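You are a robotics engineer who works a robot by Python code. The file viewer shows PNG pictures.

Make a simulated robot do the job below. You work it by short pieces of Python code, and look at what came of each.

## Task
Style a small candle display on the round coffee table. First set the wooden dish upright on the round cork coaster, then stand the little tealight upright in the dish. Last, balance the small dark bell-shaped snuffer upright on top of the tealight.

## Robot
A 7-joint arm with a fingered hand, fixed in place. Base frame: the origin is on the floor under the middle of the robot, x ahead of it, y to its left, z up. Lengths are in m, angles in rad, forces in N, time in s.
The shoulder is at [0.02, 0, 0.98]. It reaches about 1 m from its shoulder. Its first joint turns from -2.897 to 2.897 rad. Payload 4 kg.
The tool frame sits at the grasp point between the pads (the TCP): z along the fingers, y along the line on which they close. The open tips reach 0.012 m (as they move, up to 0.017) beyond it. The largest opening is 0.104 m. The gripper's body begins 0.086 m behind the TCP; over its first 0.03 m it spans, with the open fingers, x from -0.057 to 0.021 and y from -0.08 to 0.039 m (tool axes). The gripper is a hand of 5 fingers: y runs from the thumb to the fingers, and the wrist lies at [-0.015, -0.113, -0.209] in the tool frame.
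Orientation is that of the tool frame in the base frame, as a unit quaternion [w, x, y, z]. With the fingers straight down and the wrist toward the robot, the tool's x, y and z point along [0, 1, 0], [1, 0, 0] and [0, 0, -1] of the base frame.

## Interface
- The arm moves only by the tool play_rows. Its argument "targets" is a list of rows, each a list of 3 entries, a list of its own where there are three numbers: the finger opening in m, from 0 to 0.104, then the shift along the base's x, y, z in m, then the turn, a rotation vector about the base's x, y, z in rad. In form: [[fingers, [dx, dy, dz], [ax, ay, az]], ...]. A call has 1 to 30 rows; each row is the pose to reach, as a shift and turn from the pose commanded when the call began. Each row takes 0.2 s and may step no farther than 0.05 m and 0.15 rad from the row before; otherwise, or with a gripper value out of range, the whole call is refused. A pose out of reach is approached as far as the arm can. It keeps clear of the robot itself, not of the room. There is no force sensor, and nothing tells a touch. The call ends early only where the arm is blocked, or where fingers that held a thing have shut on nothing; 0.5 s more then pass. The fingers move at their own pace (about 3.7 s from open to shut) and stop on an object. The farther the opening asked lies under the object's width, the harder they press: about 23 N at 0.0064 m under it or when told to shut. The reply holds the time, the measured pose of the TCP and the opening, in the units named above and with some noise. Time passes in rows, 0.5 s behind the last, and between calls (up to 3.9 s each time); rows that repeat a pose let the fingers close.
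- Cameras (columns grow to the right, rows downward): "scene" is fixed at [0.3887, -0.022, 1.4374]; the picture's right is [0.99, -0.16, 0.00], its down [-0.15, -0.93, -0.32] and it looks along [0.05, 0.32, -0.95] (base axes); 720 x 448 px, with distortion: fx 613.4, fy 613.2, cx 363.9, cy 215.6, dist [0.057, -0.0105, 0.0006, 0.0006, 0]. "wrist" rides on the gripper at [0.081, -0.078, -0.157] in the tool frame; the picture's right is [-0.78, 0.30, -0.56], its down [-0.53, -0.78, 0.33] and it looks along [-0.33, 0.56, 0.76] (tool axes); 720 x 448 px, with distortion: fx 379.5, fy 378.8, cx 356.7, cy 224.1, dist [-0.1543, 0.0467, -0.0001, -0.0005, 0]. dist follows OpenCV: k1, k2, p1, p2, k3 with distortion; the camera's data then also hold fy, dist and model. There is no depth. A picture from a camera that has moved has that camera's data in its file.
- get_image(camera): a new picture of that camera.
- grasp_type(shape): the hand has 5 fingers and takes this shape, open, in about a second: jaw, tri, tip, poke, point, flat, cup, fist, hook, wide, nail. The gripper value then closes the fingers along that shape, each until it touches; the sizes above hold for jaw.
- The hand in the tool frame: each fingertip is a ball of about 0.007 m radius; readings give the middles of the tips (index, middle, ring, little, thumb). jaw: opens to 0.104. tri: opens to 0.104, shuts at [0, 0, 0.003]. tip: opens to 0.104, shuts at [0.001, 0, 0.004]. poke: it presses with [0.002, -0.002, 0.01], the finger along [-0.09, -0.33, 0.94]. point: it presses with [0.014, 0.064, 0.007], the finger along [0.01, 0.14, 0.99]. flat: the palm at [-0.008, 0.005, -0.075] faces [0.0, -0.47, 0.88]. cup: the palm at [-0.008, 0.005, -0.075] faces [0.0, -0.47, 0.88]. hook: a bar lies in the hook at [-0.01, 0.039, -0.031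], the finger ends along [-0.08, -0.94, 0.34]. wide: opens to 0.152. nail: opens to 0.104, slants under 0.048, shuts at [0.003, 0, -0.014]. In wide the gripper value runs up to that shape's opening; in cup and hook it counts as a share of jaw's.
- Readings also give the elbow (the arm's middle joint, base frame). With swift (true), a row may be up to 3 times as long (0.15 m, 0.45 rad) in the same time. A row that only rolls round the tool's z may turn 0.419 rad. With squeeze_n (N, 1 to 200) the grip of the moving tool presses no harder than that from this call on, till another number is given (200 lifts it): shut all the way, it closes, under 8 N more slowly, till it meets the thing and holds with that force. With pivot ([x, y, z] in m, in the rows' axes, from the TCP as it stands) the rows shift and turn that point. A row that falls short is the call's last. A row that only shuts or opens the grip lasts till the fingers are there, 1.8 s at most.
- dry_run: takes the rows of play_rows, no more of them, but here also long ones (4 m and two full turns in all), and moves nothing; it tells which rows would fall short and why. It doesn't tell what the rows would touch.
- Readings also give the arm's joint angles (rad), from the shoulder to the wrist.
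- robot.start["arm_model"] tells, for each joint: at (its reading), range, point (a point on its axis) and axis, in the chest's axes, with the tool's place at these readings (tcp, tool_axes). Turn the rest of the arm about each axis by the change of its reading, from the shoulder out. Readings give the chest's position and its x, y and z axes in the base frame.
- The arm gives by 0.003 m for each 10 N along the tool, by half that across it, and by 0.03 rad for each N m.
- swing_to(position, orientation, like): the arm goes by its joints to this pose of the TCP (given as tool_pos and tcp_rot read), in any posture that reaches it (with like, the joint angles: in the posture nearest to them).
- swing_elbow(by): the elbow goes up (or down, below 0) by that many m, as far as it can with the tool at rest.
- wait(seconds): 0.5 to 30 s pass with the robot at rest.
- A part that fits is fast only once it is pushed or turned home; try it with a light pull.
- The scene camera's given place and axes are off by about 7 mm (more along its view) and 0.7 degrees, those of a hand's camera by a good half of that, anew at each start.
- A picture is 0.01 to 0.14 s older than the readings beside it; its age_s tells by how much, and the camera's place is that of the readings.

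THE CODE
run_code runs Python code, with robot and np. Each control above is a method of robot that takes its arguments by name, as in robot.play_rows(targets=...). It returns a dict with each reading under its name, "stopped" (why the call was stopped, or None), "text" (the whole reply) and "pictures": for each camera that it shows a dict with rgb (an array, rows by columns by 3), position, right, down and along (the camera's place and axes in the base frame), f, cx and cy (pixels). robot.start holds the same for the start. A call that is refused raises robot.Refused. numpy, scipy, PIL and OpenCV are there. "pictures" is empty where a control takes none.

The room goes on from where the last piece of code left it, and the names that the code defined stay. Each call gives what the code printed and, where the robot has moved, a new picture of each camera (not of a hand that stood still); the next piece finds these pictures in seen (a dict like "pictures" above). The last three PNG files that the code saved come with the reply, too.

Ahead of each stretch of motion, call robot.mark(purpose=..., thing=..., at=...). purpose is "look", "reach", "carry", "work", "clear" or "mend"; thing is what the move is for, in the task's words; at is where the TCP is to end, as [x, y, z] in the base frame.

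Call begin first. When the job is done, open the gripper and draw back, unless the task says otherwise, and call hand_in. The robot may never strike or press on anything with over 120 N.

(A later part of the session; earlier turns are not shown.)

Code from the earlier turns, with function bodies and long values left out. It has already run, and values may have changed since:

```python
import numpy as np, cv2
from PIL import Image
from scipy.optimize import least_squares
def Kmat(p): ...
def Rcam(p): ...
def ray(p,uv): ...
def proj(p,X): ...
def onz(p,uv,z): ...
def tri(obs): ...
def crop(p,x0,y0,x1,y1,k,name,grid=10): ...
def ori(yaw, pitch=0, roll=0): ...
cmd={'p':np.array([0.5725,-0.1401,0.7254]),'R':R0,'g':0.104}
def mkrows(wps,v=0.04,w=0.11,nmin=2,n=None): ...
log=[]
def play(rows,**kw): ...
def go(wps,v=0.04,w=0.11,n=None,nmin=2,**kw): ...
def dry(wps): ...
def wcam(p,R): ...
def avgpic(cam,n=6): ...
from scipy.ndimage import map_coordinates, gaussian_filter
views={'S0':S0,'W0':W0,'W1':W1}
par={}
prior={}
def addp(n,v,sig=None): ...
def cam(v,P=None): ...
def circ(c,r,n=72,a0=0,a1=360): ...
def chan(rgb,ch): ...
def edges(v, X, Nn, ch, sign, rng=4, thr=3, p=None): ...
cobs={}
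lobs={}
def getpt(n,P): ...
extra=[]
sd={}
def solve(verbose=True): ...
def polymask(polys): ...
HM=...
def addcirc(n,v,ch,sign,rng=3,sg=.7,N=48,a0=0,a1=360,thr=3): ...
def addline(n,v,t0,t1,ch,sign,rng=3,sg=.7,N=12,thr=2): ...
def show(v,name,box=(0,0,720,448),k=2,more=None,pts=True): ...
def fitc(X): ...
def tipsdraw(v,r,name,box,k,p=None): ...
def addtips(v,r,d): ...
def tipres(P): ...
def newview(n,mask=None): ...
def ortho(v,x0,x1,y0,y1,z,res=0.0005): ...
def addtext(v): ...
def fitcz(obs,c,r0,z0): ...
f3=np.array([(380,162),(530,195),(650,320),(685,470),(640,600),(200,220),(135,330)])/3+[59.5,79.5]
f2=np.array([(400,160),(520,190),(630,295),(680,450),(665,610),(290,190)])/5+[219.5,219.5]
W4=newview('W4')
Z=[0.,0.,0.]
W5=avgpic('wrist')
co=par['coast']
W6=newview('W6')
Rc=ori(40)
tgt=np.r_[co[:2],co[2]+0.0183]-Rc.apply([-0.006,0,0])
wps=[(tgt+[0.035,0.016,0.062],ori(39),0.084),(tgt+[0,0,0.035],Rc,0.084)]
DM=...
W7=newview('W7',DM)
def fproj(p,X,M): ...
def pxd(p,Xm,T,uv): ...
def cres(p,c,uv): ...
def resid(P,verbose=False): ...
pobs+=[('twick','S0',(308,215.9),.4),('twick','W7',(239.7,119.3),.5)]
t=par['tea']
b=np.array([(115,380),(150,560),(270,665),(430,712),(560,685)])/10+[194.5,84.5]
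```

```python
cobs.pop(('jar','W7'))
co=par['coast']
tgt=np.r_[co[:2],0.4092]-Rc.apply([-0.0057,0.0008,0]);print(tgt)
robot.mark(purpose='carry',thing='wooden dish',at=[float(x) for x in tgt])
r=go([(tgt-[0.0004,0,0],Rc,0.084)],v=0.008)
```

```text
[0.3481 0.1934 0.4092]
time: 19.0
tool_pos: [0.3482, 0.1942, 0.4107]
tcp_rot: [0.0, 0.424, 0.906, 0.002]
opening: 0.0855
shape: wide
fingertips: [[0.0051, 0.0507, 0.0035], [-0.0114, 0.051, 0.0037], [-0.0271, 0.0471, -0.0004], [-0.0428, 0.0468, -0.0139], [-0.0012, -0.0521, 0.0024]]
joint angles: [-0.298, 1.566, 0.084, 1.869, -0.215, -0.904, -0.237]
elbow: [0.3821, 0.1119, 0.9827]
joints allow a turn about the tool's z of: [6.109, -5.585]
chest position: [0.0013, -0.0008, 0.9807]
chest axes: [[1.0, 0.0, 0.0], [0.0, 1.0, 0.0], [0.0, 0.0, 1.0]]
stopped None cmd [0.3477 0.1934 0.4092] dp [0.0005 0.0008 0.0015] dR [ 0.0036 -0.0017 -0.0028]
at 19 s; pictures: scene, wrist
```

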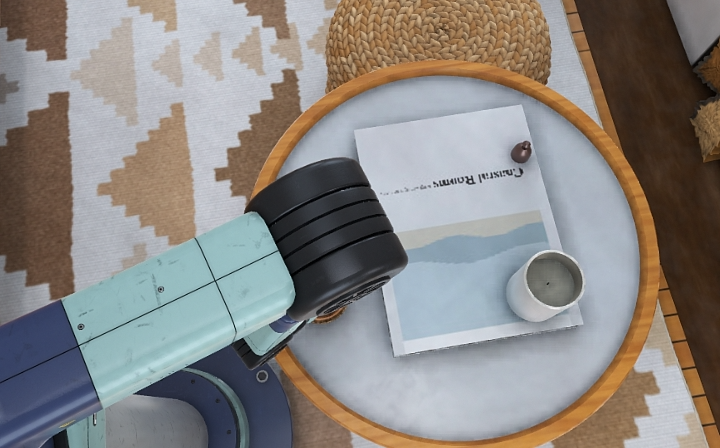

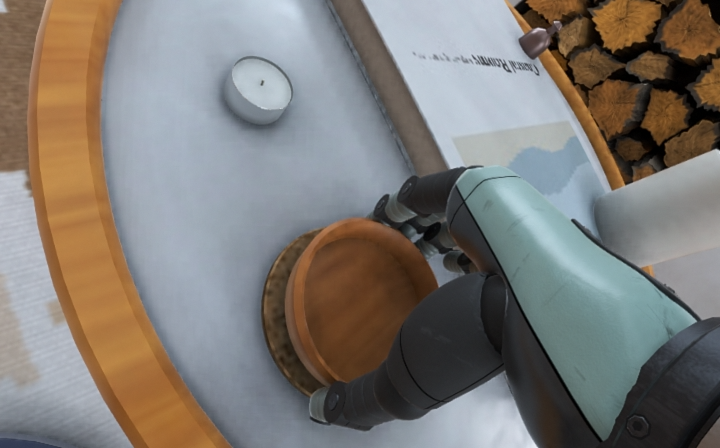

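```python
W8=newview('W8',DM)
a=[crop(W,250,205,450,425,3,'t.png',0) for W in (W5,W7,W8)]
Image.fromarray(np.hstack(a)).save('a.png')
for W in (W4,W5,W6,W7,W8):
    im=gaussian_filter(chan(W['rgb'],'rb'),.8)
    o=[]
    for prof,x0,sg in ((im[303:308,286:300].mean(0),286,1),(im[210:226,353:360].mean(1),210,1),(im[275:280,424:440].mean(0),424,-1)):
        g=np.gradient(prof)*sg;i=g[1:-1].argmax()+1;o.append(x0+i+.5*(g[i-1]-g[i+1])/(g[i-1]-2*g[i]+g[i+1]))
    print(np.round(o,2))
crop(W8,210,45,305,135,10,'b.png')
```

```text
[289.44 217.82 432.86]
[291.18 216.61 434.74]
[290.14 217.04 433.55]
[292.67 216.68 432.63]
[293.25 217.18 435.1 ]
at 19 s; pictures: t.png, a.png, b.png
```

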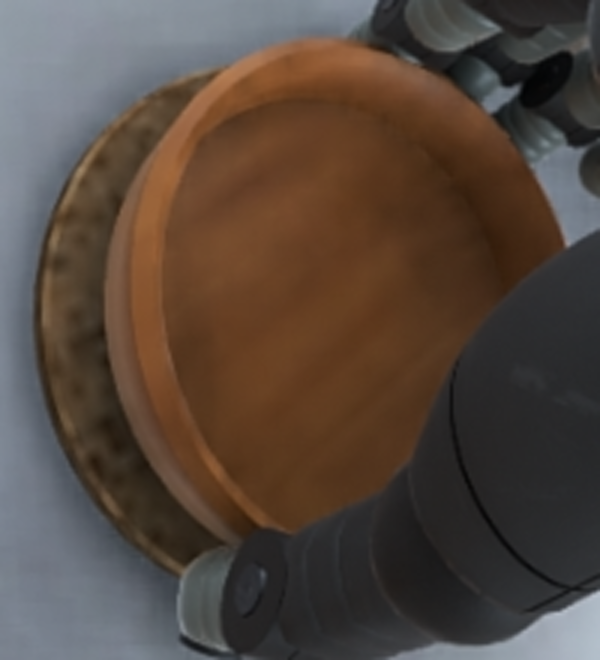

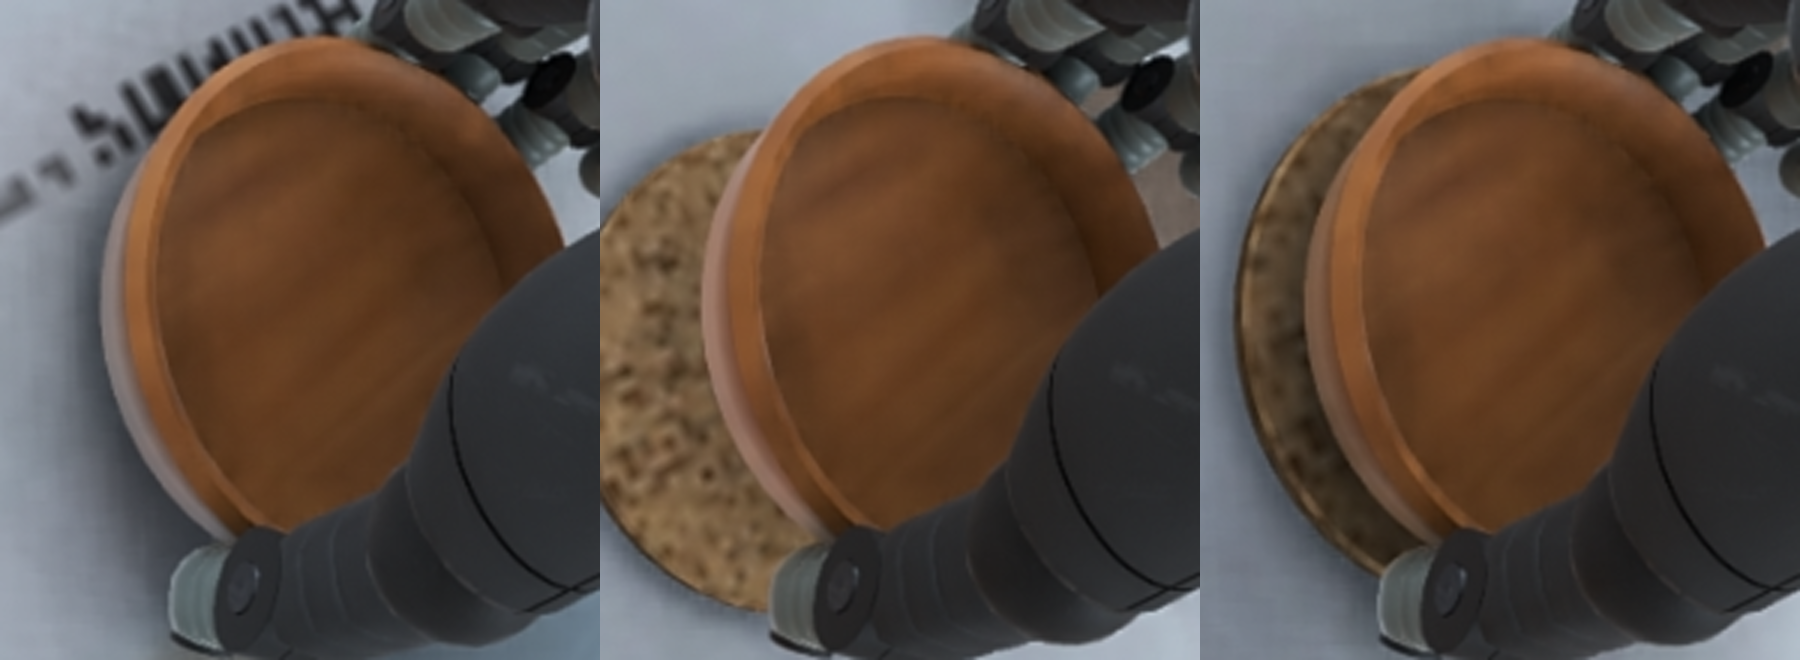

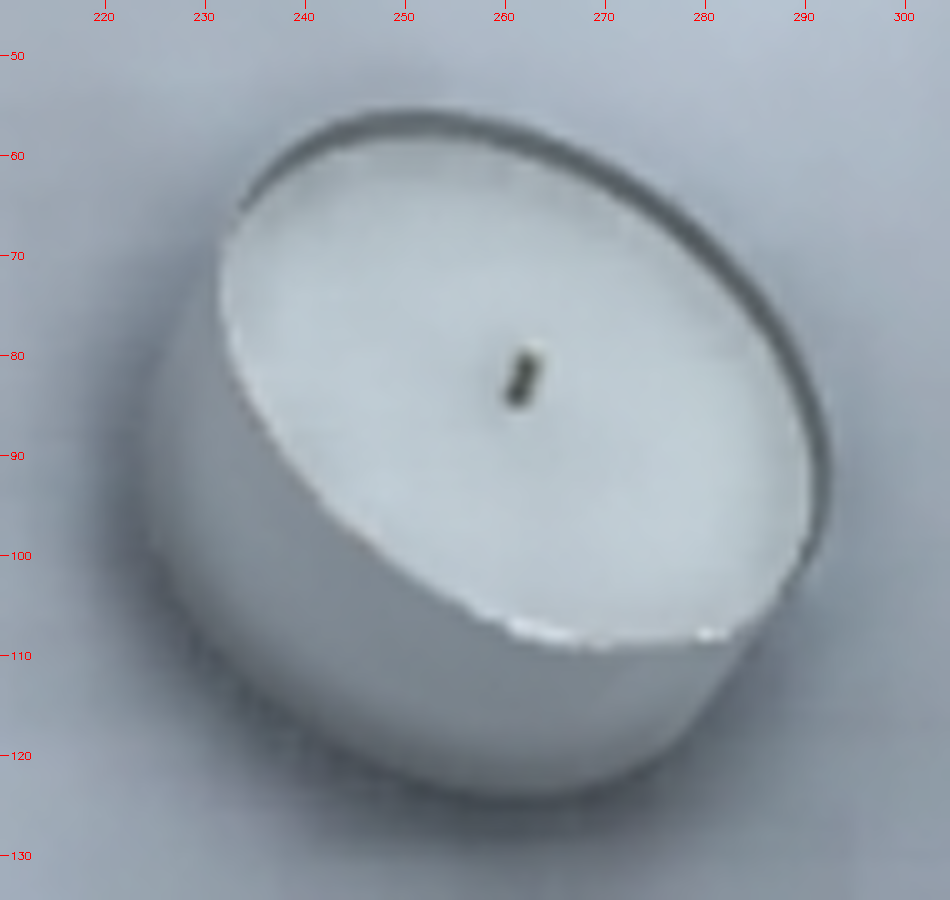

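```python
cobs[('tea','W8')]=(np.array([(410,108),(310,138),(243,205),(218,290),(255,420),(350,530),(480,615),(600,650),(730,635),(810,555),(833,470),(790,330),(690,220),(540,135)])/10+[209.5,44.5],.7)
pobs.append(('twick','W8',(261.8,82.5),.5))
addcirc('table','W8','rb',1,4,1.,40,125,190);addline('lL','W8',.25,.37,'y',1,4)
solve(False)
for n in ('zb','table','coast','tea','twick','wcam'): print(n,par[n],sd[n])
t=par['tea']
p0=cmd['p'].copy()
robot.mark(purpose='clear',thing='wooden dish',at=[float(x) for x in p0+[0,0,.045]])
rows=[[0.112,Z,Z]]
cmd['g']=0.112
rows+=mkrows([(p0+[0,0,0.028],Rc,0.112),(p0+[0,0.008,0.048],Rc,0.112)],v=0.016)
r=play(rows)
```

```text
zb [0.4212] [0.0015]
table [0.5904 0.2497 0.3873 0.3332] [0.0015 0.0007 0.0016 0.0006]
coast [0.3524 0.1895 0.3907 0.05  ] [0.0013 0.0006 0.0018 0.0002]
tea [0.3523 0.3293 0.4049 0.019 ] [0.0015 0.0009 0.0017 0.0001]
twick [0.3517 0.3294 0.4039] [0.0015 0.001  0.0019]
wcam [-0.0037 -0.0024 -0.0015  0.0074  0.0036 -0.0014] [0.0006 0.0007 0.0018 0.002  0.0014 0.0016]
time: 21.3
tool_pos: [0.347, 0.1999, 0.4575]
tcp_rot: [0.001, 0.424, 0.906, 0.002]
opening: 0.1115
shape: wide
fingertips: [[0.0061, 0.0627, 0.0007], [-0.0117, 0.0631, 0.0012], [-0.0272, 0.0624, -0.0018], [-0.0427, 0.0614, -0.0225], [0.0002, -0.063, 0.0003]]
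joint angles: [-0.309, 1.438, 0.099, 1.979, -0.183, -0.89, -0.243]
elbow: [0.3802, 0.1123, 1.0305]
joints allow a turn about the tool's z of: [6.109, -5.585]
chest position: [0.0013, -0.0008, 0.9807]
chest axes: [[1.0, 0.0, 0.0], [0.0, 1.0, 0.0], [0.0, 0.0, 1.0]]
stopped None cmd [0.3477 0.2014 0.4572] dp [-0.0007 -0.0015  0.0003] dR [ 0.0028 -0.0035 -0.0028]
at 21 s; pictures: scene, wrist
```

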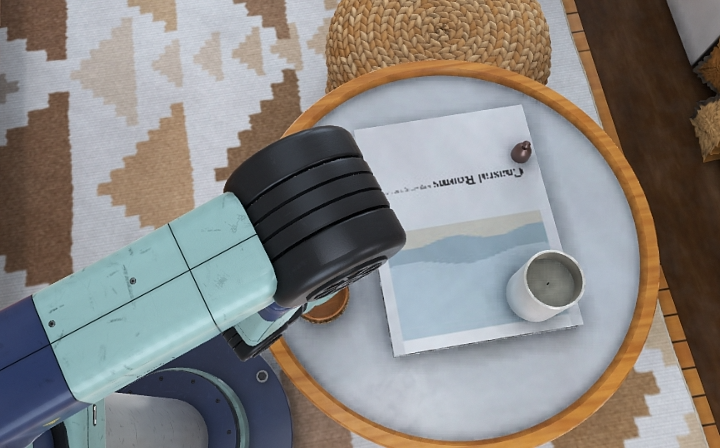

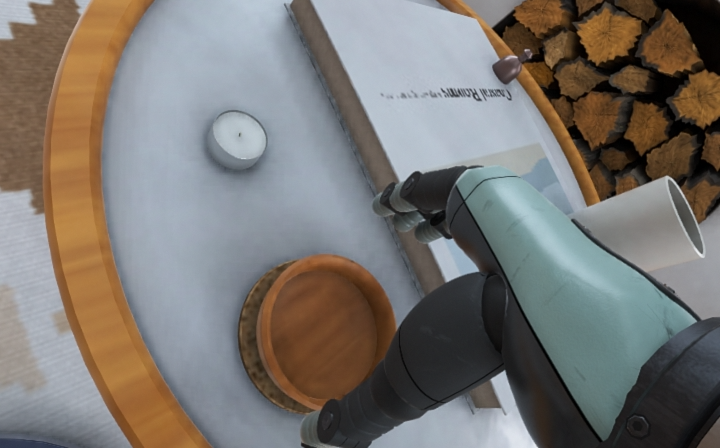

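```python
W9=newview('W9');S9=avgpic('scene');views['S9']=S9
t=par['tea']
robot.mark(purpose='reach',thing='tealight',at=[float(t[0]),float(t[1]),0.403])
r=robot.grasp_type(shape='tri');print(r['text']);cmd['g']=0.104
r=go([([t[0]-.001,t[1]-.025,0.450],Rc,0.066),([t[0],t[1]+.001,0.432],Rc,0.056)],v=0.02)
```

```text
time: 22.2
tool_pos: [0.3468, 0.2001, 0.4576]
tcp_rot: [0.001, 0.424, 0.906, 0.001]
opening: 0.103
shape: tri
fingertips: [[0.0079, 0.0569, 0.0026], [-0.009, 0.0597, 0.0036], [-0.0259, -0.0079, -0.0498], [-0.0365, -0.0097, -0.0548], [-0.0005, -0.0601, 0.0018]]
joint angles: [-0.309, 1.438, 0.099, 1.979, -0.183, -0.89, -0.243]
elbow: [0.3782, 0.114, 1.0284]
chest position: [0.0013, -0.0008, 0.9807]
chest axes: [[1.0, 0.0, 0.0], [0.0, 1.0, 0.0], [0.0, 0.0, 1.0]]
time: 24.7
tool_pos: [0.3519, 0.3305, 0.4314]
tcp_rot: [0.001, 0.424, 0.906, 0.001]
opening: 0.0672
shape: tri
fingertips: [[0.0083, 0.0506, 0.0048], [-0.0088, 0.0351, 0.0045], [-0.0247, -0.0075, -0.0567], [-0.036, -0.0075, -0.0621], [0.0003, -0.036, 0.0026]]
joint angles: [-0.56, 1.485, 0.195, 1.742, 0.126, -0.735, -0.305]
elbow: [0.3425, 0.203, 1.0123]
joints allow a turn about the tool's z of: [5.76, -0.873]
chest position: [0.0013, -0.0008, 0.9807]
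chest axes: [[1.0, 0.0, 0.0], [0.0, 1.0, 0.0], [0.0, 0.0, 1.0]]
stopped None cmd [0.3523 0.3303 0.432 ] dp [-0.0004  0.0002 -0.0006] dR [ 0.001  -0.0027 -0.0028]
at 25 s; pictures: scene, wrist
```

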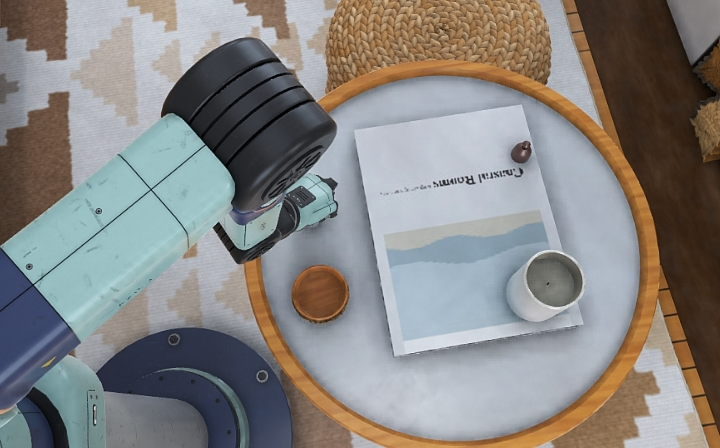

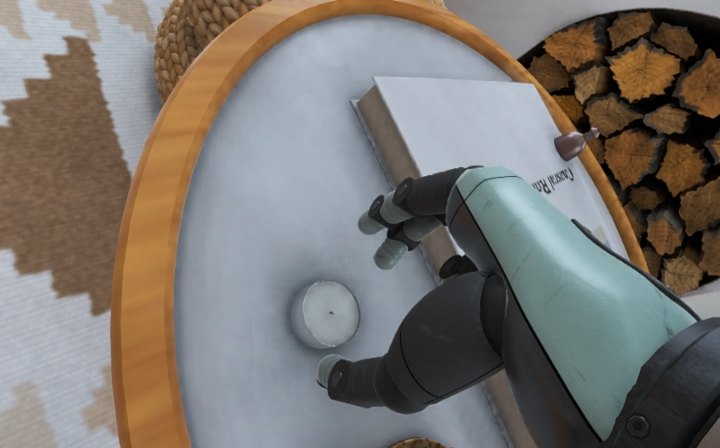

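```python
W10=newview('W10');S10=avgpic('scene');views['S10']=S10;views.pop('S9')
addp('dish3',[.3524,.1895,.4165,.047])
addp('cFL',[.456,.474]);pobs+=[('cFL','S0',(354.3,129.8),.7),('cFL','W10',(373.5,77),1.),('cFR','W10',(532.5,84),1.)]
pobs+=[('twick','W9',(239.5,134.5),1.),('twick','W10',(331.3,313),1.)]
for rng in (5,3):
    addcirc('dish3','S10','rb',-1,rng,.7,20,0,180);addcirc('dish3','W9','rb',-1,rng,1.,24,-60,80)
    for v in ('W9','W10'): addcirc('table',v,'rb',1,rng,1.,50,80,190)
    addline('lL','W9',.27,.42,'y',1,rng);addline('lF','W10',-.65,-.47,'y',-1,rng)
    solve(False)
for n in ('zb','table','coast','tea','twick','dish3','wcam','nW9','nW10'): print(n,par[n],sd[n])
tipsdraw('W10',log[-1]['r'],'a.png',(270,160,500,420),4)
t=par['tea'];d=par['dish3']
show('W10','b.png',(270,260,380,370),8,np.r_[circ(t[:3],t[3])[0],circ(t[:3]-[0,0,.016],t[3])[0]])
show('W9','c.png',(225,240,415,430),5,np.r_[circ(d[:3],d[3])[0],circ(d[:3]-[0,0,.0127],.04)[0],circ(d[:3]-[0,0,.0243],.041)[0]],pts=False)
```

```text
zb [0.4214] [0.0015]
table [0.5903 0.2498 0.3877 0.3331] [0.0015 0.0007 0.0016 0.0005]
coast [0.3523 0.1898 0.391  0.05  ] [0.0013 0.0006 0.0018 0.0002]
tea [0.3523 0.3296 0.405  0.019 ] [0.0014 0.0008 0.0017 0.0001]
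twick [0.3515 0.3294 0.4046] [0.0014 0.0007 0.0017]
dish3 [0.3532 0.1884 0.4171 0.0474] [0.0013 0.0008 0.0018 0.0006]
wcam [-0.0038 -0.0024 -0.0017  0.007   0.0041 -0.0009] [0.0005 0.0006 0.0018 0.0017 0.0013 0.0015]
nW9 [-0.      0.0003 -0.0001 -0.0002 -0.0003 -0.0003] [0.0004 0.0004 0.0004 0.0012 0.0012 0.0014]
nW10 [-0.0001  0.0003  0.     -0.0012  0.0003  0.0004] [0.0004 0.0005 0.0005 0.0011 0.0012 0.0013]
at 25 s; pictures: a.png, b.png, c.png
```

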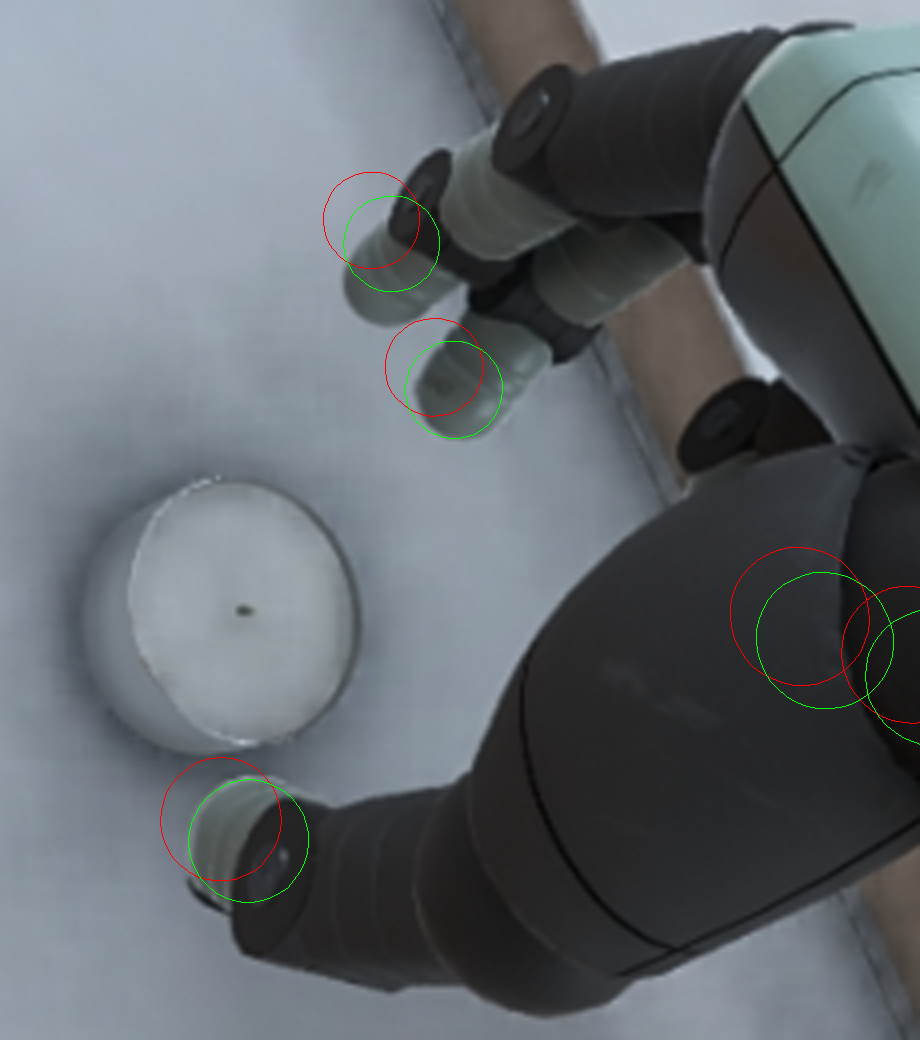

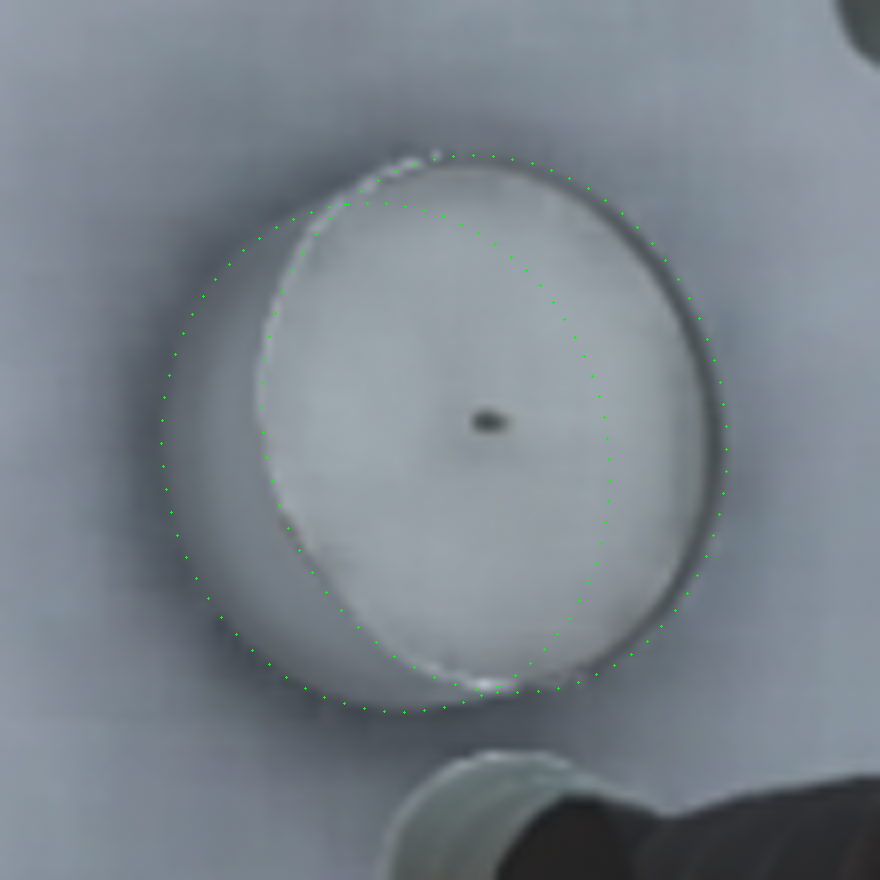

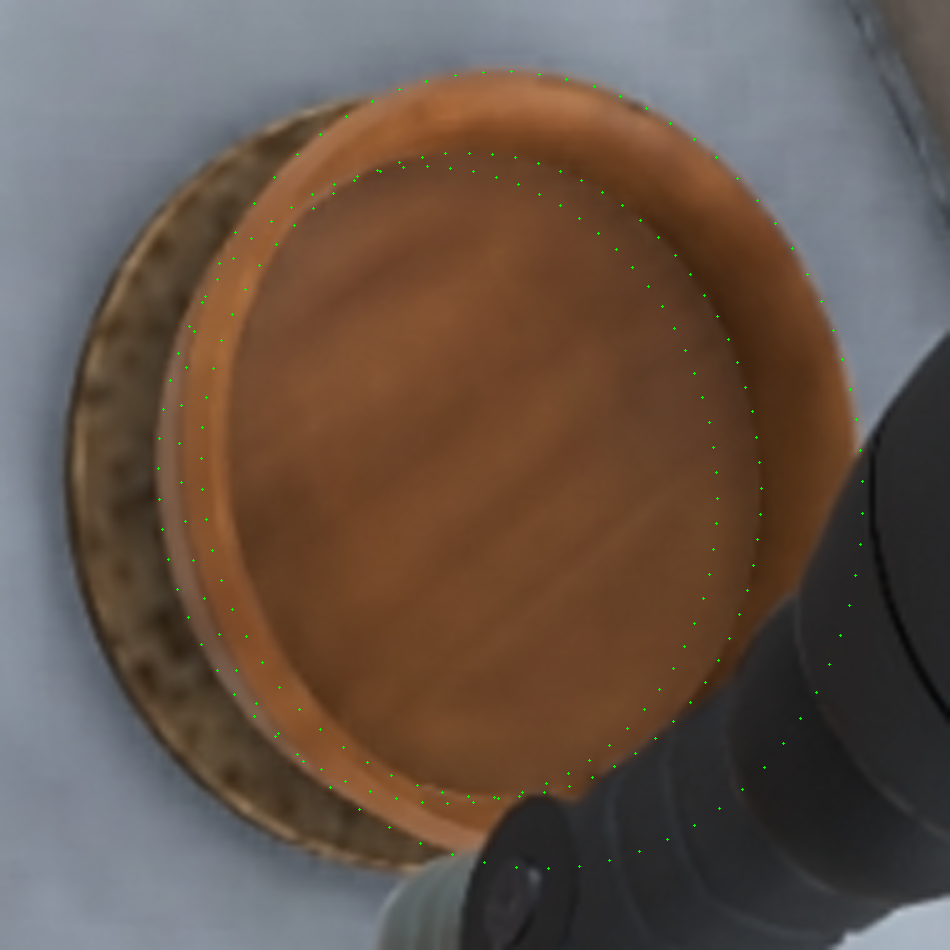

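```python
def tipsnow():
    r=robot.dry_run(targets=[[cmd['g'],Z,Z]])
    k=[k for k in r if k.startswith('fingertips')][0]
    return cmd['R'].inv().apply(np.array(r[k])-cmd['p'])
print(tipsnow())
print(np.abs(seen['wrist']['rgb'].astype(float)-avgpic('wrist')['rgb'])[190:280,350:430].mean())
print(log[-1]['r']['pictures'].keys())
```

```text
[[ 0.008   0.0429  0.004 ]
 [-0.0091  0.0337  0.004 ]
 [-0.0255 -0.0074 -0.055 ]
 [-0.0363 -0.0086 -0.062 ]
 [ 0.0003 -0.0366  0.003 ]]
5.841851851851852
dict_keys([])
at 25 s; pictures: scene, wrist
```

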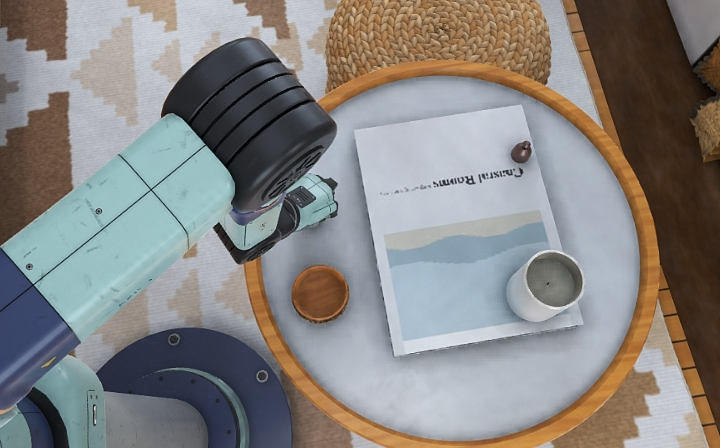

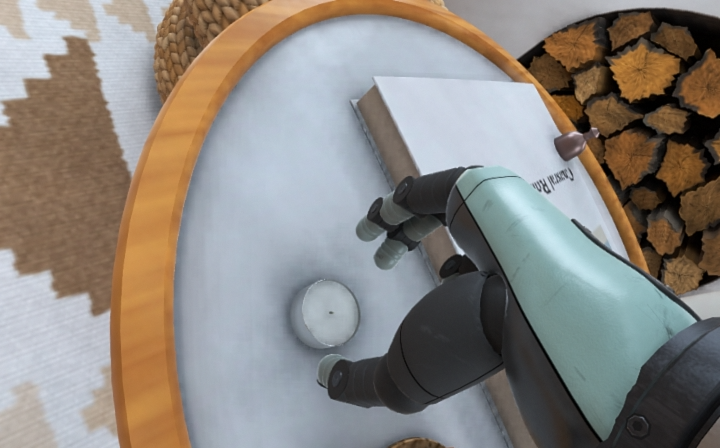

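```python
t=par['tea']
r=go([([t[0],t[1],0.4028],Rc,0.050)],v=0.008)
```

```text
time: 26.5
tool_pos: [0.3525, 0.328, 0.4033]
tcp_rot: [0.001, 0.424, 0.906, 0.001]
opening: 0.0501
shape: tri
fingertips: [[0.008, 0.0331, 0.0042], [-0.0103, 0.0319, 0.0039], [-0.0247, -0.0075, -0.0567], [-0.036, -0.0075, -0.0621], [0.0003, -0.0334, 0.0028]]
joint angles: [-0.562, 1.562, 0.19, 1.672, 0.106, -0.74, -0.298]
elbow: [0.3436, 0.2014, 0.9829]
joints allow a turn about the tool's z of: [5.76, -0.873]
chest position: [0.0013, -0.0008, 0.9807]
chest axes: [[1.0, 0.0, 0.0], [0.0, 1.0, 0.0], [0.0, 0.0, 1.0]]
stopped None cmd [0.3523 0.3296 0.4028] dp [ 0.0002 -0.0016  0.0005] dR [ 0.001  -0.0027 -0.0028]
at 26 s; pictures: scene, wrist
```

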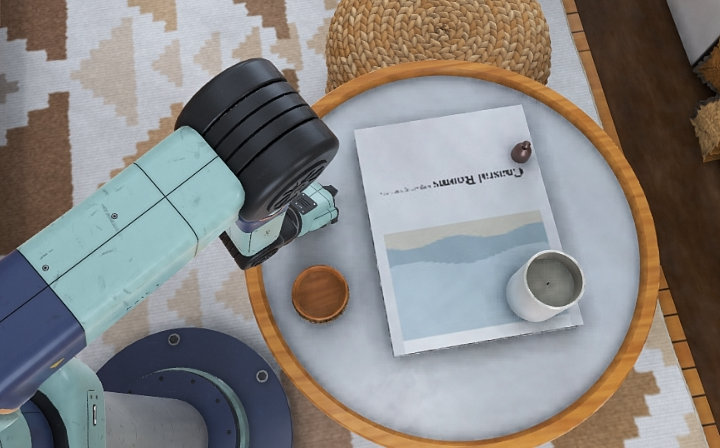

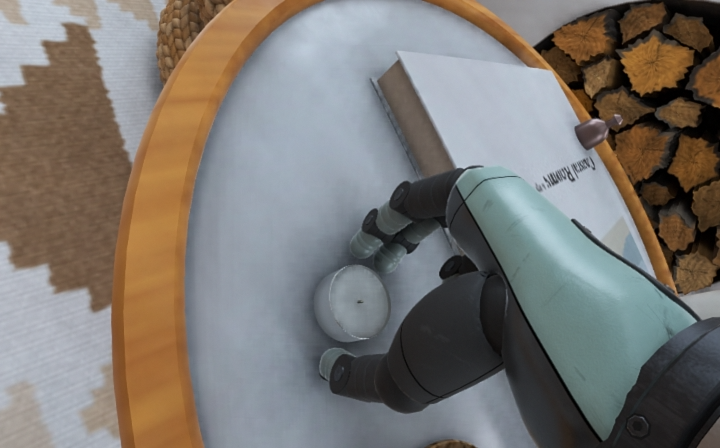

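```python
W11=avgpic('wrist');W11['log']=log[-1]
r=play([[0.032,Z,Z]]*2,squeeze_n=4)
```

```text
time: 27.9
tool_pos: [0.3525, 0.3281, 0.4031]
tcp_rot: [0.001, 0.424, 0.906, 0.001]
opening: 0.0341
shape: tri
fingertips: [[0.0081, 0.0224, 0.0053], [-0.0088, 0.0228, 0.0041], [-0.0251, -0.0071, -0.0606], [-0.0358, -0.0072, -0.0672], [0.0002, -0.025, 0.0031]]
joint angles: [-0.562, 1.562, 0.19, 1.67, 0.106, -0.74, -0.298]
elbow: [0.3436, 0.2014, 0.9829]
joints allow a turn about the tool's z of: [5.76, -0.873]
chest position: [0.0013, -0.0008, 0.9807]
chest axes: [[1.0, 0.0, 0.0], [0.0, 1.0, 0.0], [0.0, 0.0, 1.0]]
stopped None cmd [0.3523 0.3296 0.4028] dp [ 0.0002 -0.0015  0.0003] dR [ 0.001  -0.0027 -0.0028]
at 28 s; pictures: scene, wrist
```

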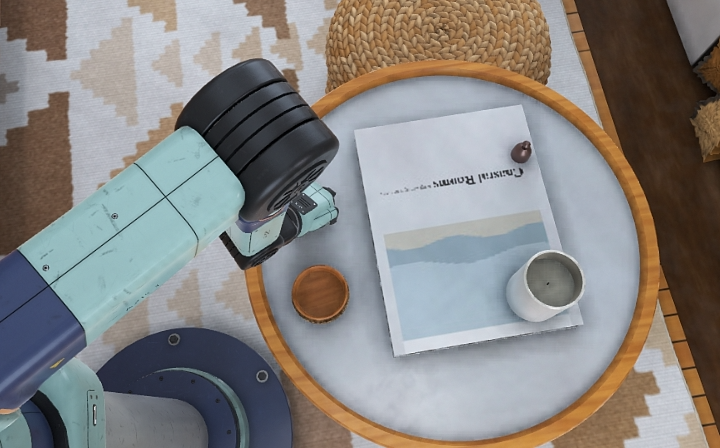

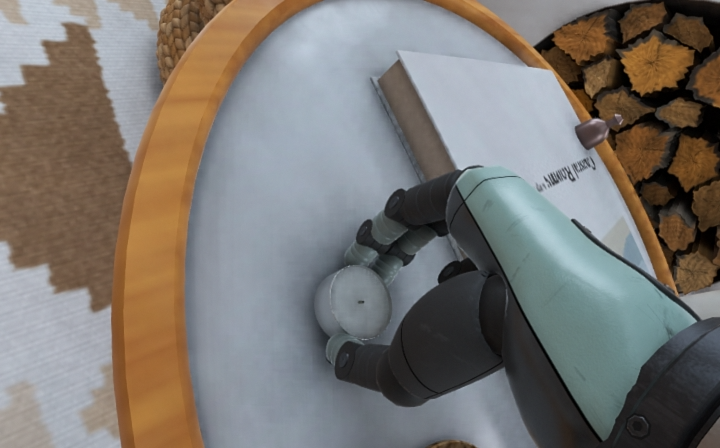

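```python
W12=avgpic('wrist');W12['log']=log[-1]
d=par['dish3']
robot.mark(purpose='carry',thing='tealight',at=[float(d[0]),float(d[1]),0.4186])
p0=cmd['p'].copy();g=0.032
r=go([(p0+[0,-0.002,0.022],Rc,g),(p0+[0,-0.04,0.048],Rc,g),([d[0],d[1]+0.025,0.450],Rc,g),([d[0],d[1],0.436],Rc,g)],v=0.018)
```

```text
time: 31.1
tool_pos: [0.3523, 0.1877, 0.4348]
tcp_rot: [0.001, 0.424, 0.906, 0.001]
opening: 0.0338
shape: tri
fingertips: [[0.0081, 0.0224, 0.0053], [-0.0088, 0.0228, 0.0041], [-0.0249, -0.0052, -0.0616], [-0.0369, -0.007, -0.0668], [0.0013, -0.0248, 0.003]]
joint angles: [-0.284, 1.496, 0.077, 1.927, -0.229, -0.894, -0.227]
elbow: [0.3814, 0.105, 1.0095]
joints allow a turn about the tool's z of: [6.109, -5.585]
chest position: [0.0013, -0.0008, 0.9807]
chest axes: [[1.0, 0.0, 0.0], [0.0, 1.0, 0.0], [0.0, 0.0, 1.0]]
stopped None cmd [0.3532 0.1884 0.436 ] dp [-0.0009 -0.0007 -0.0012] dR [ 0.001  -0.0027 -0.0028]
at 31 s; pictures: scene, wrist
```

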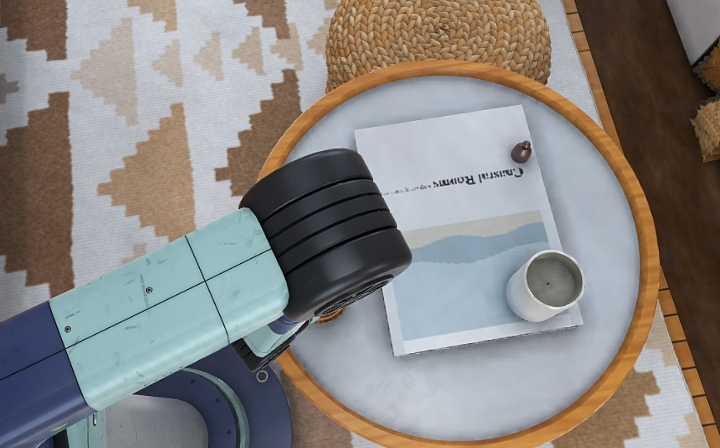

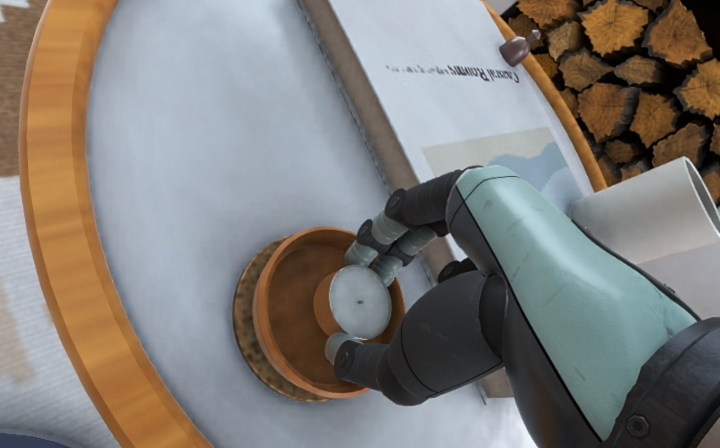

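```python
TMK=np.maximum(HM,polymask([[(310,300),(320,270),(340,245),(360,215),(400,180),(460,240),(440,300),(400,400),(335,385),(320,350)]]))
W13=newview('W13',TMK)
addcirc('dish3','W13','rb',-1,4,1.,16,55,110);addcirc('table','W13','rb',1,4,1.,40,125,190);addline('lL','W13',.25,.37,'y',1,4)
addcirc('coast','W13','rb',-1,3,1.,20,100,220);addcirc('coast','W9','rb',-1,3,1.,20,100,210)
solve(False)
for n in ('zb','table','coast','tea','dish','dish2','dish3','wcam','nW13'): print(n,par[n],sd[n])
f9=np.array([(400,163),(470,155),(560,178),(650,238),(720,330),(757,440),(755,550),(720,660),(650,745),(560,790)])/5+[224.5,239.5]
obs=[('W3',f3,'dish2'),('W2',f2,'dish'),('W9',f9,'dish3')]
rr=least_squares(lambda x:np.concatenate([cres(cam(v),np.r_[par[n][:2],par[n][2]-x[1],x[0]],uv) for v,uv,n in obs]),[.04,.013]);print(rr.x,rr.fun.round(1))
for o in obs:
    rr=least_squares(lambda x:np.concatenate([cres(cam(v),np.r_[par[n][:2],par[n][2]-x[1],x[0]],uv) for v,uv,n in [o]]),[.04,.013]);print(rr.x,rr.fun.round(1))
d=par['dish3']
show('W13','a.png',(225,210,425,410),5,np.r_[circ(d[:3],d[3])[0],circ(d[:3]-[0,0,.0127],.04)[0]],pts=False)
```

```text
zb [0.421] [0.0015]
table [0.5904 0.2498 0.3874 0.3333] [0.0015 0.0007 0.0016 0.0005]
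coast [0.3522 0.1899 0.3905 0.05  ] [0.0013 0.0006 0.0017 0.0002]
tea [0.3523 0.3297 0.4047 0.019 ] [0.0014 0.0008 0.0017 0.0001]
dish [0.6532 0.2248 0.4453 0.047 ] [0.0015 0.0006 0.0016 0.0001]
dish2 [0.5986 0.297  0.4445 0.0474] [0.0016 0.0006 0.0018 0.0004]
dish3 [0.3532 0.1887 0.4169 0.0473] [0.0013 0.0007 0.0017 0.0006]
wcam [-0.0038 -0.0025 -0.0017  0.007   0.004  -0.001 ] [0.0005 0.0006 0.0018 0.0017 0.0013 0.0015]
nW13 [ 0.0007 -0.0001 -0.0007  0.0011  0.0006 -0.0001] [0.0004 0.0004 0.0003 0.0012 0.0012 0.0013]
[0.0402 0.0128] [-0.7  2.2  1.3  0.  -2.1  2.2  0.3 -0.3  0.3  0.8 -0.1 -0.7 -0.5 -0.7
 -0.9 -1.6 -1.5 -0.8 -0.  -0.2  0.3  0.5  0.3]
[0.0403 0.0125] [-1.2  1.7  0.8 -0.5 -2.6  1.7 -0. ]
[0.0399 0.0125] [-0.   0.3  0.7 -0.2 -0.7 -0.1]
[0.04   0.0133] [-0.4 -0.5 -1.2 -1.  -0.2  0.5  0.3  0.8  1.   0.6]
at 31 s; pictures: a.png
```

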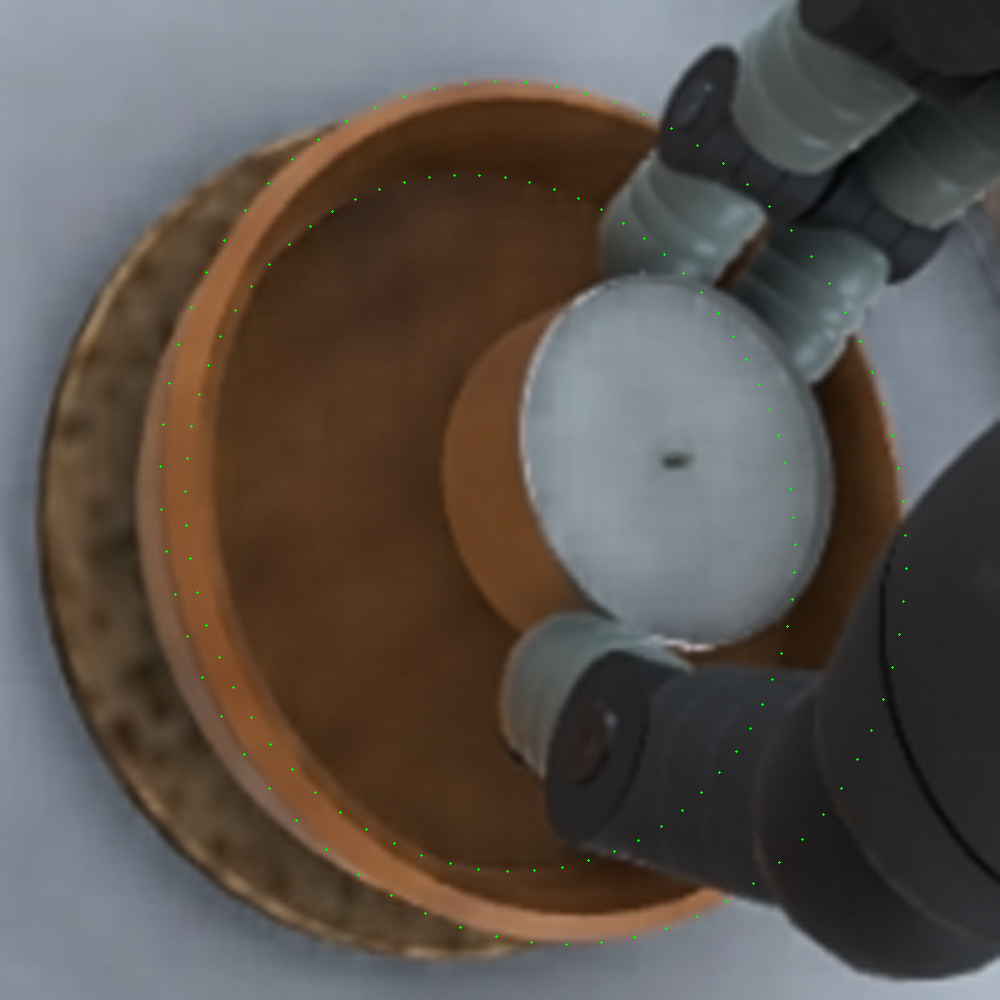

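```python
r=go([([d[0],d[1],0.4175],Rc,g)],v=0.006)
W14=avgpic('wrist');W14['log']=log[-1]
def wickpos(W,c=(360,302),h=7):
    a=W['rgb'][c[1]-h:c[1]+h+1,c[0]-h:c[0]+h+1].astype(float).mean(2);w=np.clip(np.median(a)-a-0.3*(np.median(a)-a.min()),0,None)
    yy,xx=np.mgrid[-h:h+1,-h:h+1];return np.array([c[0]+(w*xx).sum()/w.sum(),c[1]+(w*yy).sum()/w.sum()])
for W in (W11,W12,W13,W14): print(wickpos(W))
Image.fromarray(np.hstack([crop(W,295,240,405,370,5,'t.png',0) for W in (W12,W13,W14)])).save('a.png')
```

```text
time: 32.4
tool_pos: [0.3528, 0.1879, 0.4189]
tcp_rot: [0.001, 0.424, 0.906, 0.002]
opening: 0.0338
shape: tri
fingertips: [[0.0081, 0.0224, 0.0053], [-0.0088, 0.0228, 0.0041], [-0.0249, -0.0052, -0.0616], [-0.0369, -0.007, -0.0668], [0.0013, -0.0248, 0.003]]
joint angles: [-0.286, 1.543, 0.075, 1.883, -0.232, -0.899, -0.227]
elbow: [0.3843, 0.1087, 0.9916]
joints allow a turn about the tool's z of: [6.109, -5.585]
chest position: [0.0013, -0.0008, 0.9807]
chest axes: [[1.0, 0.0, 0.0], [0.0, 1.0, 0.0], [0.0, 0.0, 1.0]]
stopped None cmd [0.3532 0.1887 0.4175] dp [-0.0004 -0.0008  0.0014] dR [ 0.0028 -0.0035 -0.0028]
[359.262  301.6292]
[360.7322 301.6659]
[359.5217 301.8313]
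[359.7347 301.8647]
at 32 s; pictures: scene, wrist, t.png, a.png
```

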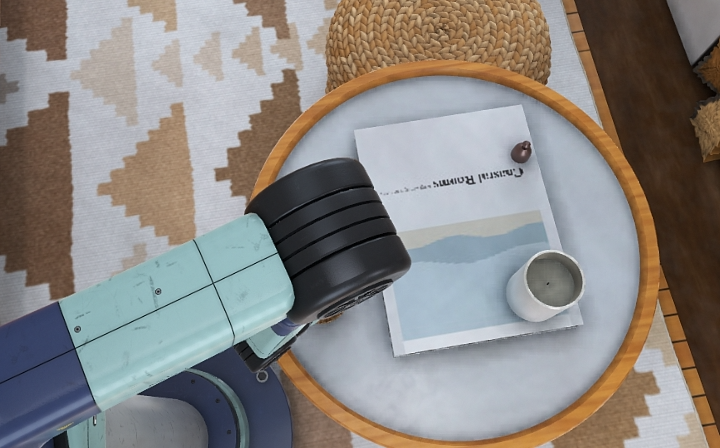

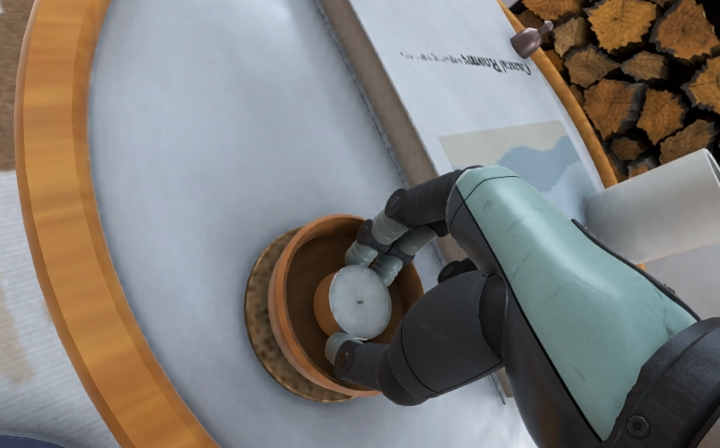

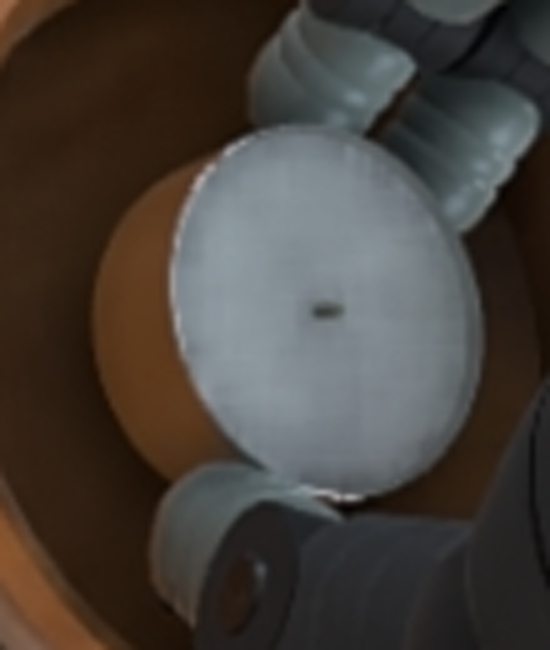

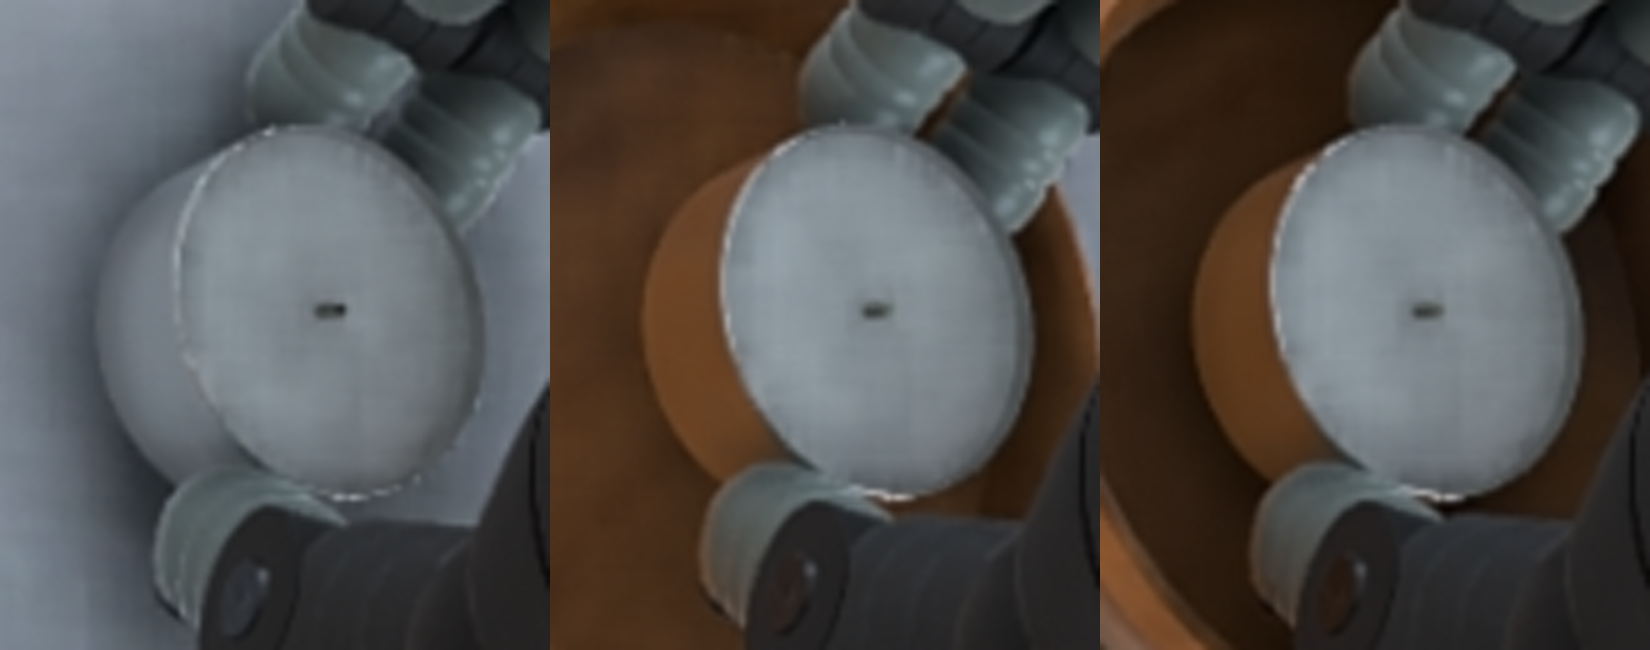

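```python
from scipy.ndimage import label,binary_fill_holes
def sil(v,c,hh=0.025,R=0.04,p=None):
    p=p or cam(v);u=proj(p,[c[0],c[1],c[2]+hh]);dist=np.linalg.norm(np.array([c[0],c[1],c[2]+hh])-p['position']);w=int(R/dist*p['f'])+3
    x0,y0=max(0,int(u[0])-w),max(0,int(u[1])-w);k=4
    a=cv2.resize(p['rgb'][y0:int(u[1])+w,x0:int(u[0])+w].astype(np.float32),None,fx=k,fy=k,interpolation=cv2.INTER_CUBIC)
    m=a[...,2]<128
    L,n=label(m);m=binary_fill_holes(L==L[int((u[1]-y0)*k)+8,int((u[0]-x0)*k)-8])
    cs=max(cv2.findContours(m.astype(np.uint8),cv2.RETR_EXTERNAL,cv2.CHAIN_APPROX_NONE)[0],key=len)[:,0,:]
    org=cv2.dilate(((a[...,0]-a[...,2])>45).astype(np.uint8),np.ones((17,17)))
    cs=cs[org[cs[:,1],cs[:,0]]==0]
    return (cs[::4]+.5)/k-.5+[x0,y0]
c0=[.744,.3756,par['zb'][0]]
SIL={v:sil(v,c0) for v in ('S0','W1','W2','W3','W4','W6')}
def prof(x): 
    return np.array([0,x[0],x[1],x[2],x[3],x[4],x[5]]),np.array([x[6],x[7],x[8],x[9],x[9],x[10],0.0005])
def silres(p,uv,c,x):
    hs,rs=prof(x);H=np.unique(np.r_[np.linspace(0,hs[-1],30),hs]);Rr=np.interp(H,hs,rs)
    d=ray(p,uv);t=(c[2]+H[None,:]-p['position'][2])/d[:,2:3]
    dx=p['position'][0]+d[:,0:1]*t-c[0];dy=p['position'][1]+d[:,1:2]*t-c[1]
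    return (np.hypot(dx,dy)-Rr).min(1)
x0=np.array([.02,.028,.033,.042,.046,.051,.017,.016,.012,.004,.007,.744,.3756])
C={v:cam(v) for v in SIL}
rr=least_squares(lambda x:np.concatenate([silres(C[v],SIL[v],[x[11],x[12],par['zb'][0]],x) for v in SIL]),x0,loss='cauchy',f_scale=.0005,x_scale=.001,diff_step=1e-3)
SN=rr.x;print(prof(SN),SN[11:])
for v in SIL:
    e=silres(C[v],SIL[v],[SN[11],SN[12],par['zb'][0]],SN);print(v,len(e),np.median(np.abs(e)).round(5))
def snpts(c):
    hs,rs=prof(SN);return np.vstack([circ([c[0],c[1],c[2]+h],r_,40)[0] for h,r_ in zip(hs,rs)])
sn=np.array([SN[11],SN[12],par['zb'][0]])
show('W4','a.png',(395,85,485,165),9,snpts(sn),False);show('W3','b.png',(305,0,400,85),9,snpts(sn),False)
for yaw,pt,rl in ((27,8,0),(27,10,0),(27,12,0),(27,14,0),(15,8,-10),(15,10,-10),(5,6,-18),(5,8,-18),(-15,0,-28)):
    R=ori(yaw,pt,rl);P=sn+[0,0,.0175]-R.apply([0,0,0.0]);print(yaw,pt,rl,np.linalg.norm(P+R.apply([-.015,-.1135,-.2092])-[.02,0,.98]).round(4))
    dry([((0.5,0.25,0.52),ori(30),.05),(P+[-.02,-.01,.06],R,.05),(P,R,.05)])
```

```text
(array([0.    , 0.018 , 0.0257, 0.0326, 0.0415, 0.0451, 0.0565]), array([0.0174, 0.0155, 0.0124, 0.0044, 0.0044, 0.0065, 0.0005])) [0.7448 0.3757]
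S0 63 0.00017
W1 108 0.00026
W2 209 0.00027
W3 242 0.00049
W4 206 0.00035
W6 208 0.00041
27 8 0 0.7603
every row is in reach
fingertips at the last pose, as now bent (base frame): [[0.761, 0.394, 0.438], [0.769, 0.378, 0.438], [0.744, 0.347, 0.499], [0.747, 0.335, 0.504], [0.722, 0.365, 0.432]]
27 10 0 0.7568
every row is in reach
fingertips at the last pose, as now bent (base frame): [[0.761, 0.394, 0.439], [0.769, 0.378, 0.439], [0.742, 0.346, 0.499], [0.745, 0.334, 0.504], [0.722, 0.365, 0.431]]
27 12 0 0.7537
every row is in reach
fingertips at the last pose, as now bent (base frame): [[0.761, 0.394, 0.44], [0.769, 0.378, 0.44], [0.74, 0.345, 0.498], [0.743, 0.333, 0.503], [0.723, 0.365, 0.431]]
27 14 0 0.7509
every row is in reach
fingertips at the last pose, as now bent (base frame): [[0.761, 0.394, 0.44], [0.769, 0.378, 0.44], [0.738, 0.344, 0.498], [0.741, 0.332, 0.502], [0.723, 0.365, 0.43]]
15 8 -10 0.7571
every row is in reach
fingertips at the last pose, as now bent (base frame): [[0.764, 0.39, 0.44], [0.769, 0.373, 0.437], [0.741, 0.338, 0.494], [0.742, 0.325, 0.497], [0.72, 0.37, 0.433]]
15 10 -10 0.754
every row is in reach
fingertips at the last pose, as now bent (base frame): [[0.764, 0.39, 0.44], [0.769, 0.373, 0.437], [0.739, 0.337, 0.494], [0.74, 0.324, 0.496], [0.721, 0.37, 0.432]]
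5 6 -18 0.7549
every row is in reach
fingertips at the last pose, as now bent (base frame): [[0.766, 0.387, 0.44], [0.768, 0.37, 0.435], [0.738, 0.331, 0.489], [0.737, 0.318, 0.49], [0.72, 0.375, 0.434]]
5 8 -18 0.7521
every row is in reach
fingertips at the last pose, as now bent (base frame): [[0.766, 0.387, 0.441], [0.769, 0.37, 0.435], [0.736, 0.331, 0.489], [0.735, 0.318, 0.49], [0.72, 0.375, 0.433]]
-15 0 -28 0.7514
every row is in reach
fingertips at the last pose, as now bent (base frame): [[0.769, 0.379, 0.439], [0.765, 0.363, 0.431], [0.726, 0.327, 0.482], [0.721, 0.315, 0.481], [0.721, 0.384, 0.437]]
at 32 s; pictures: scene, wrist, a.png, b.png
```

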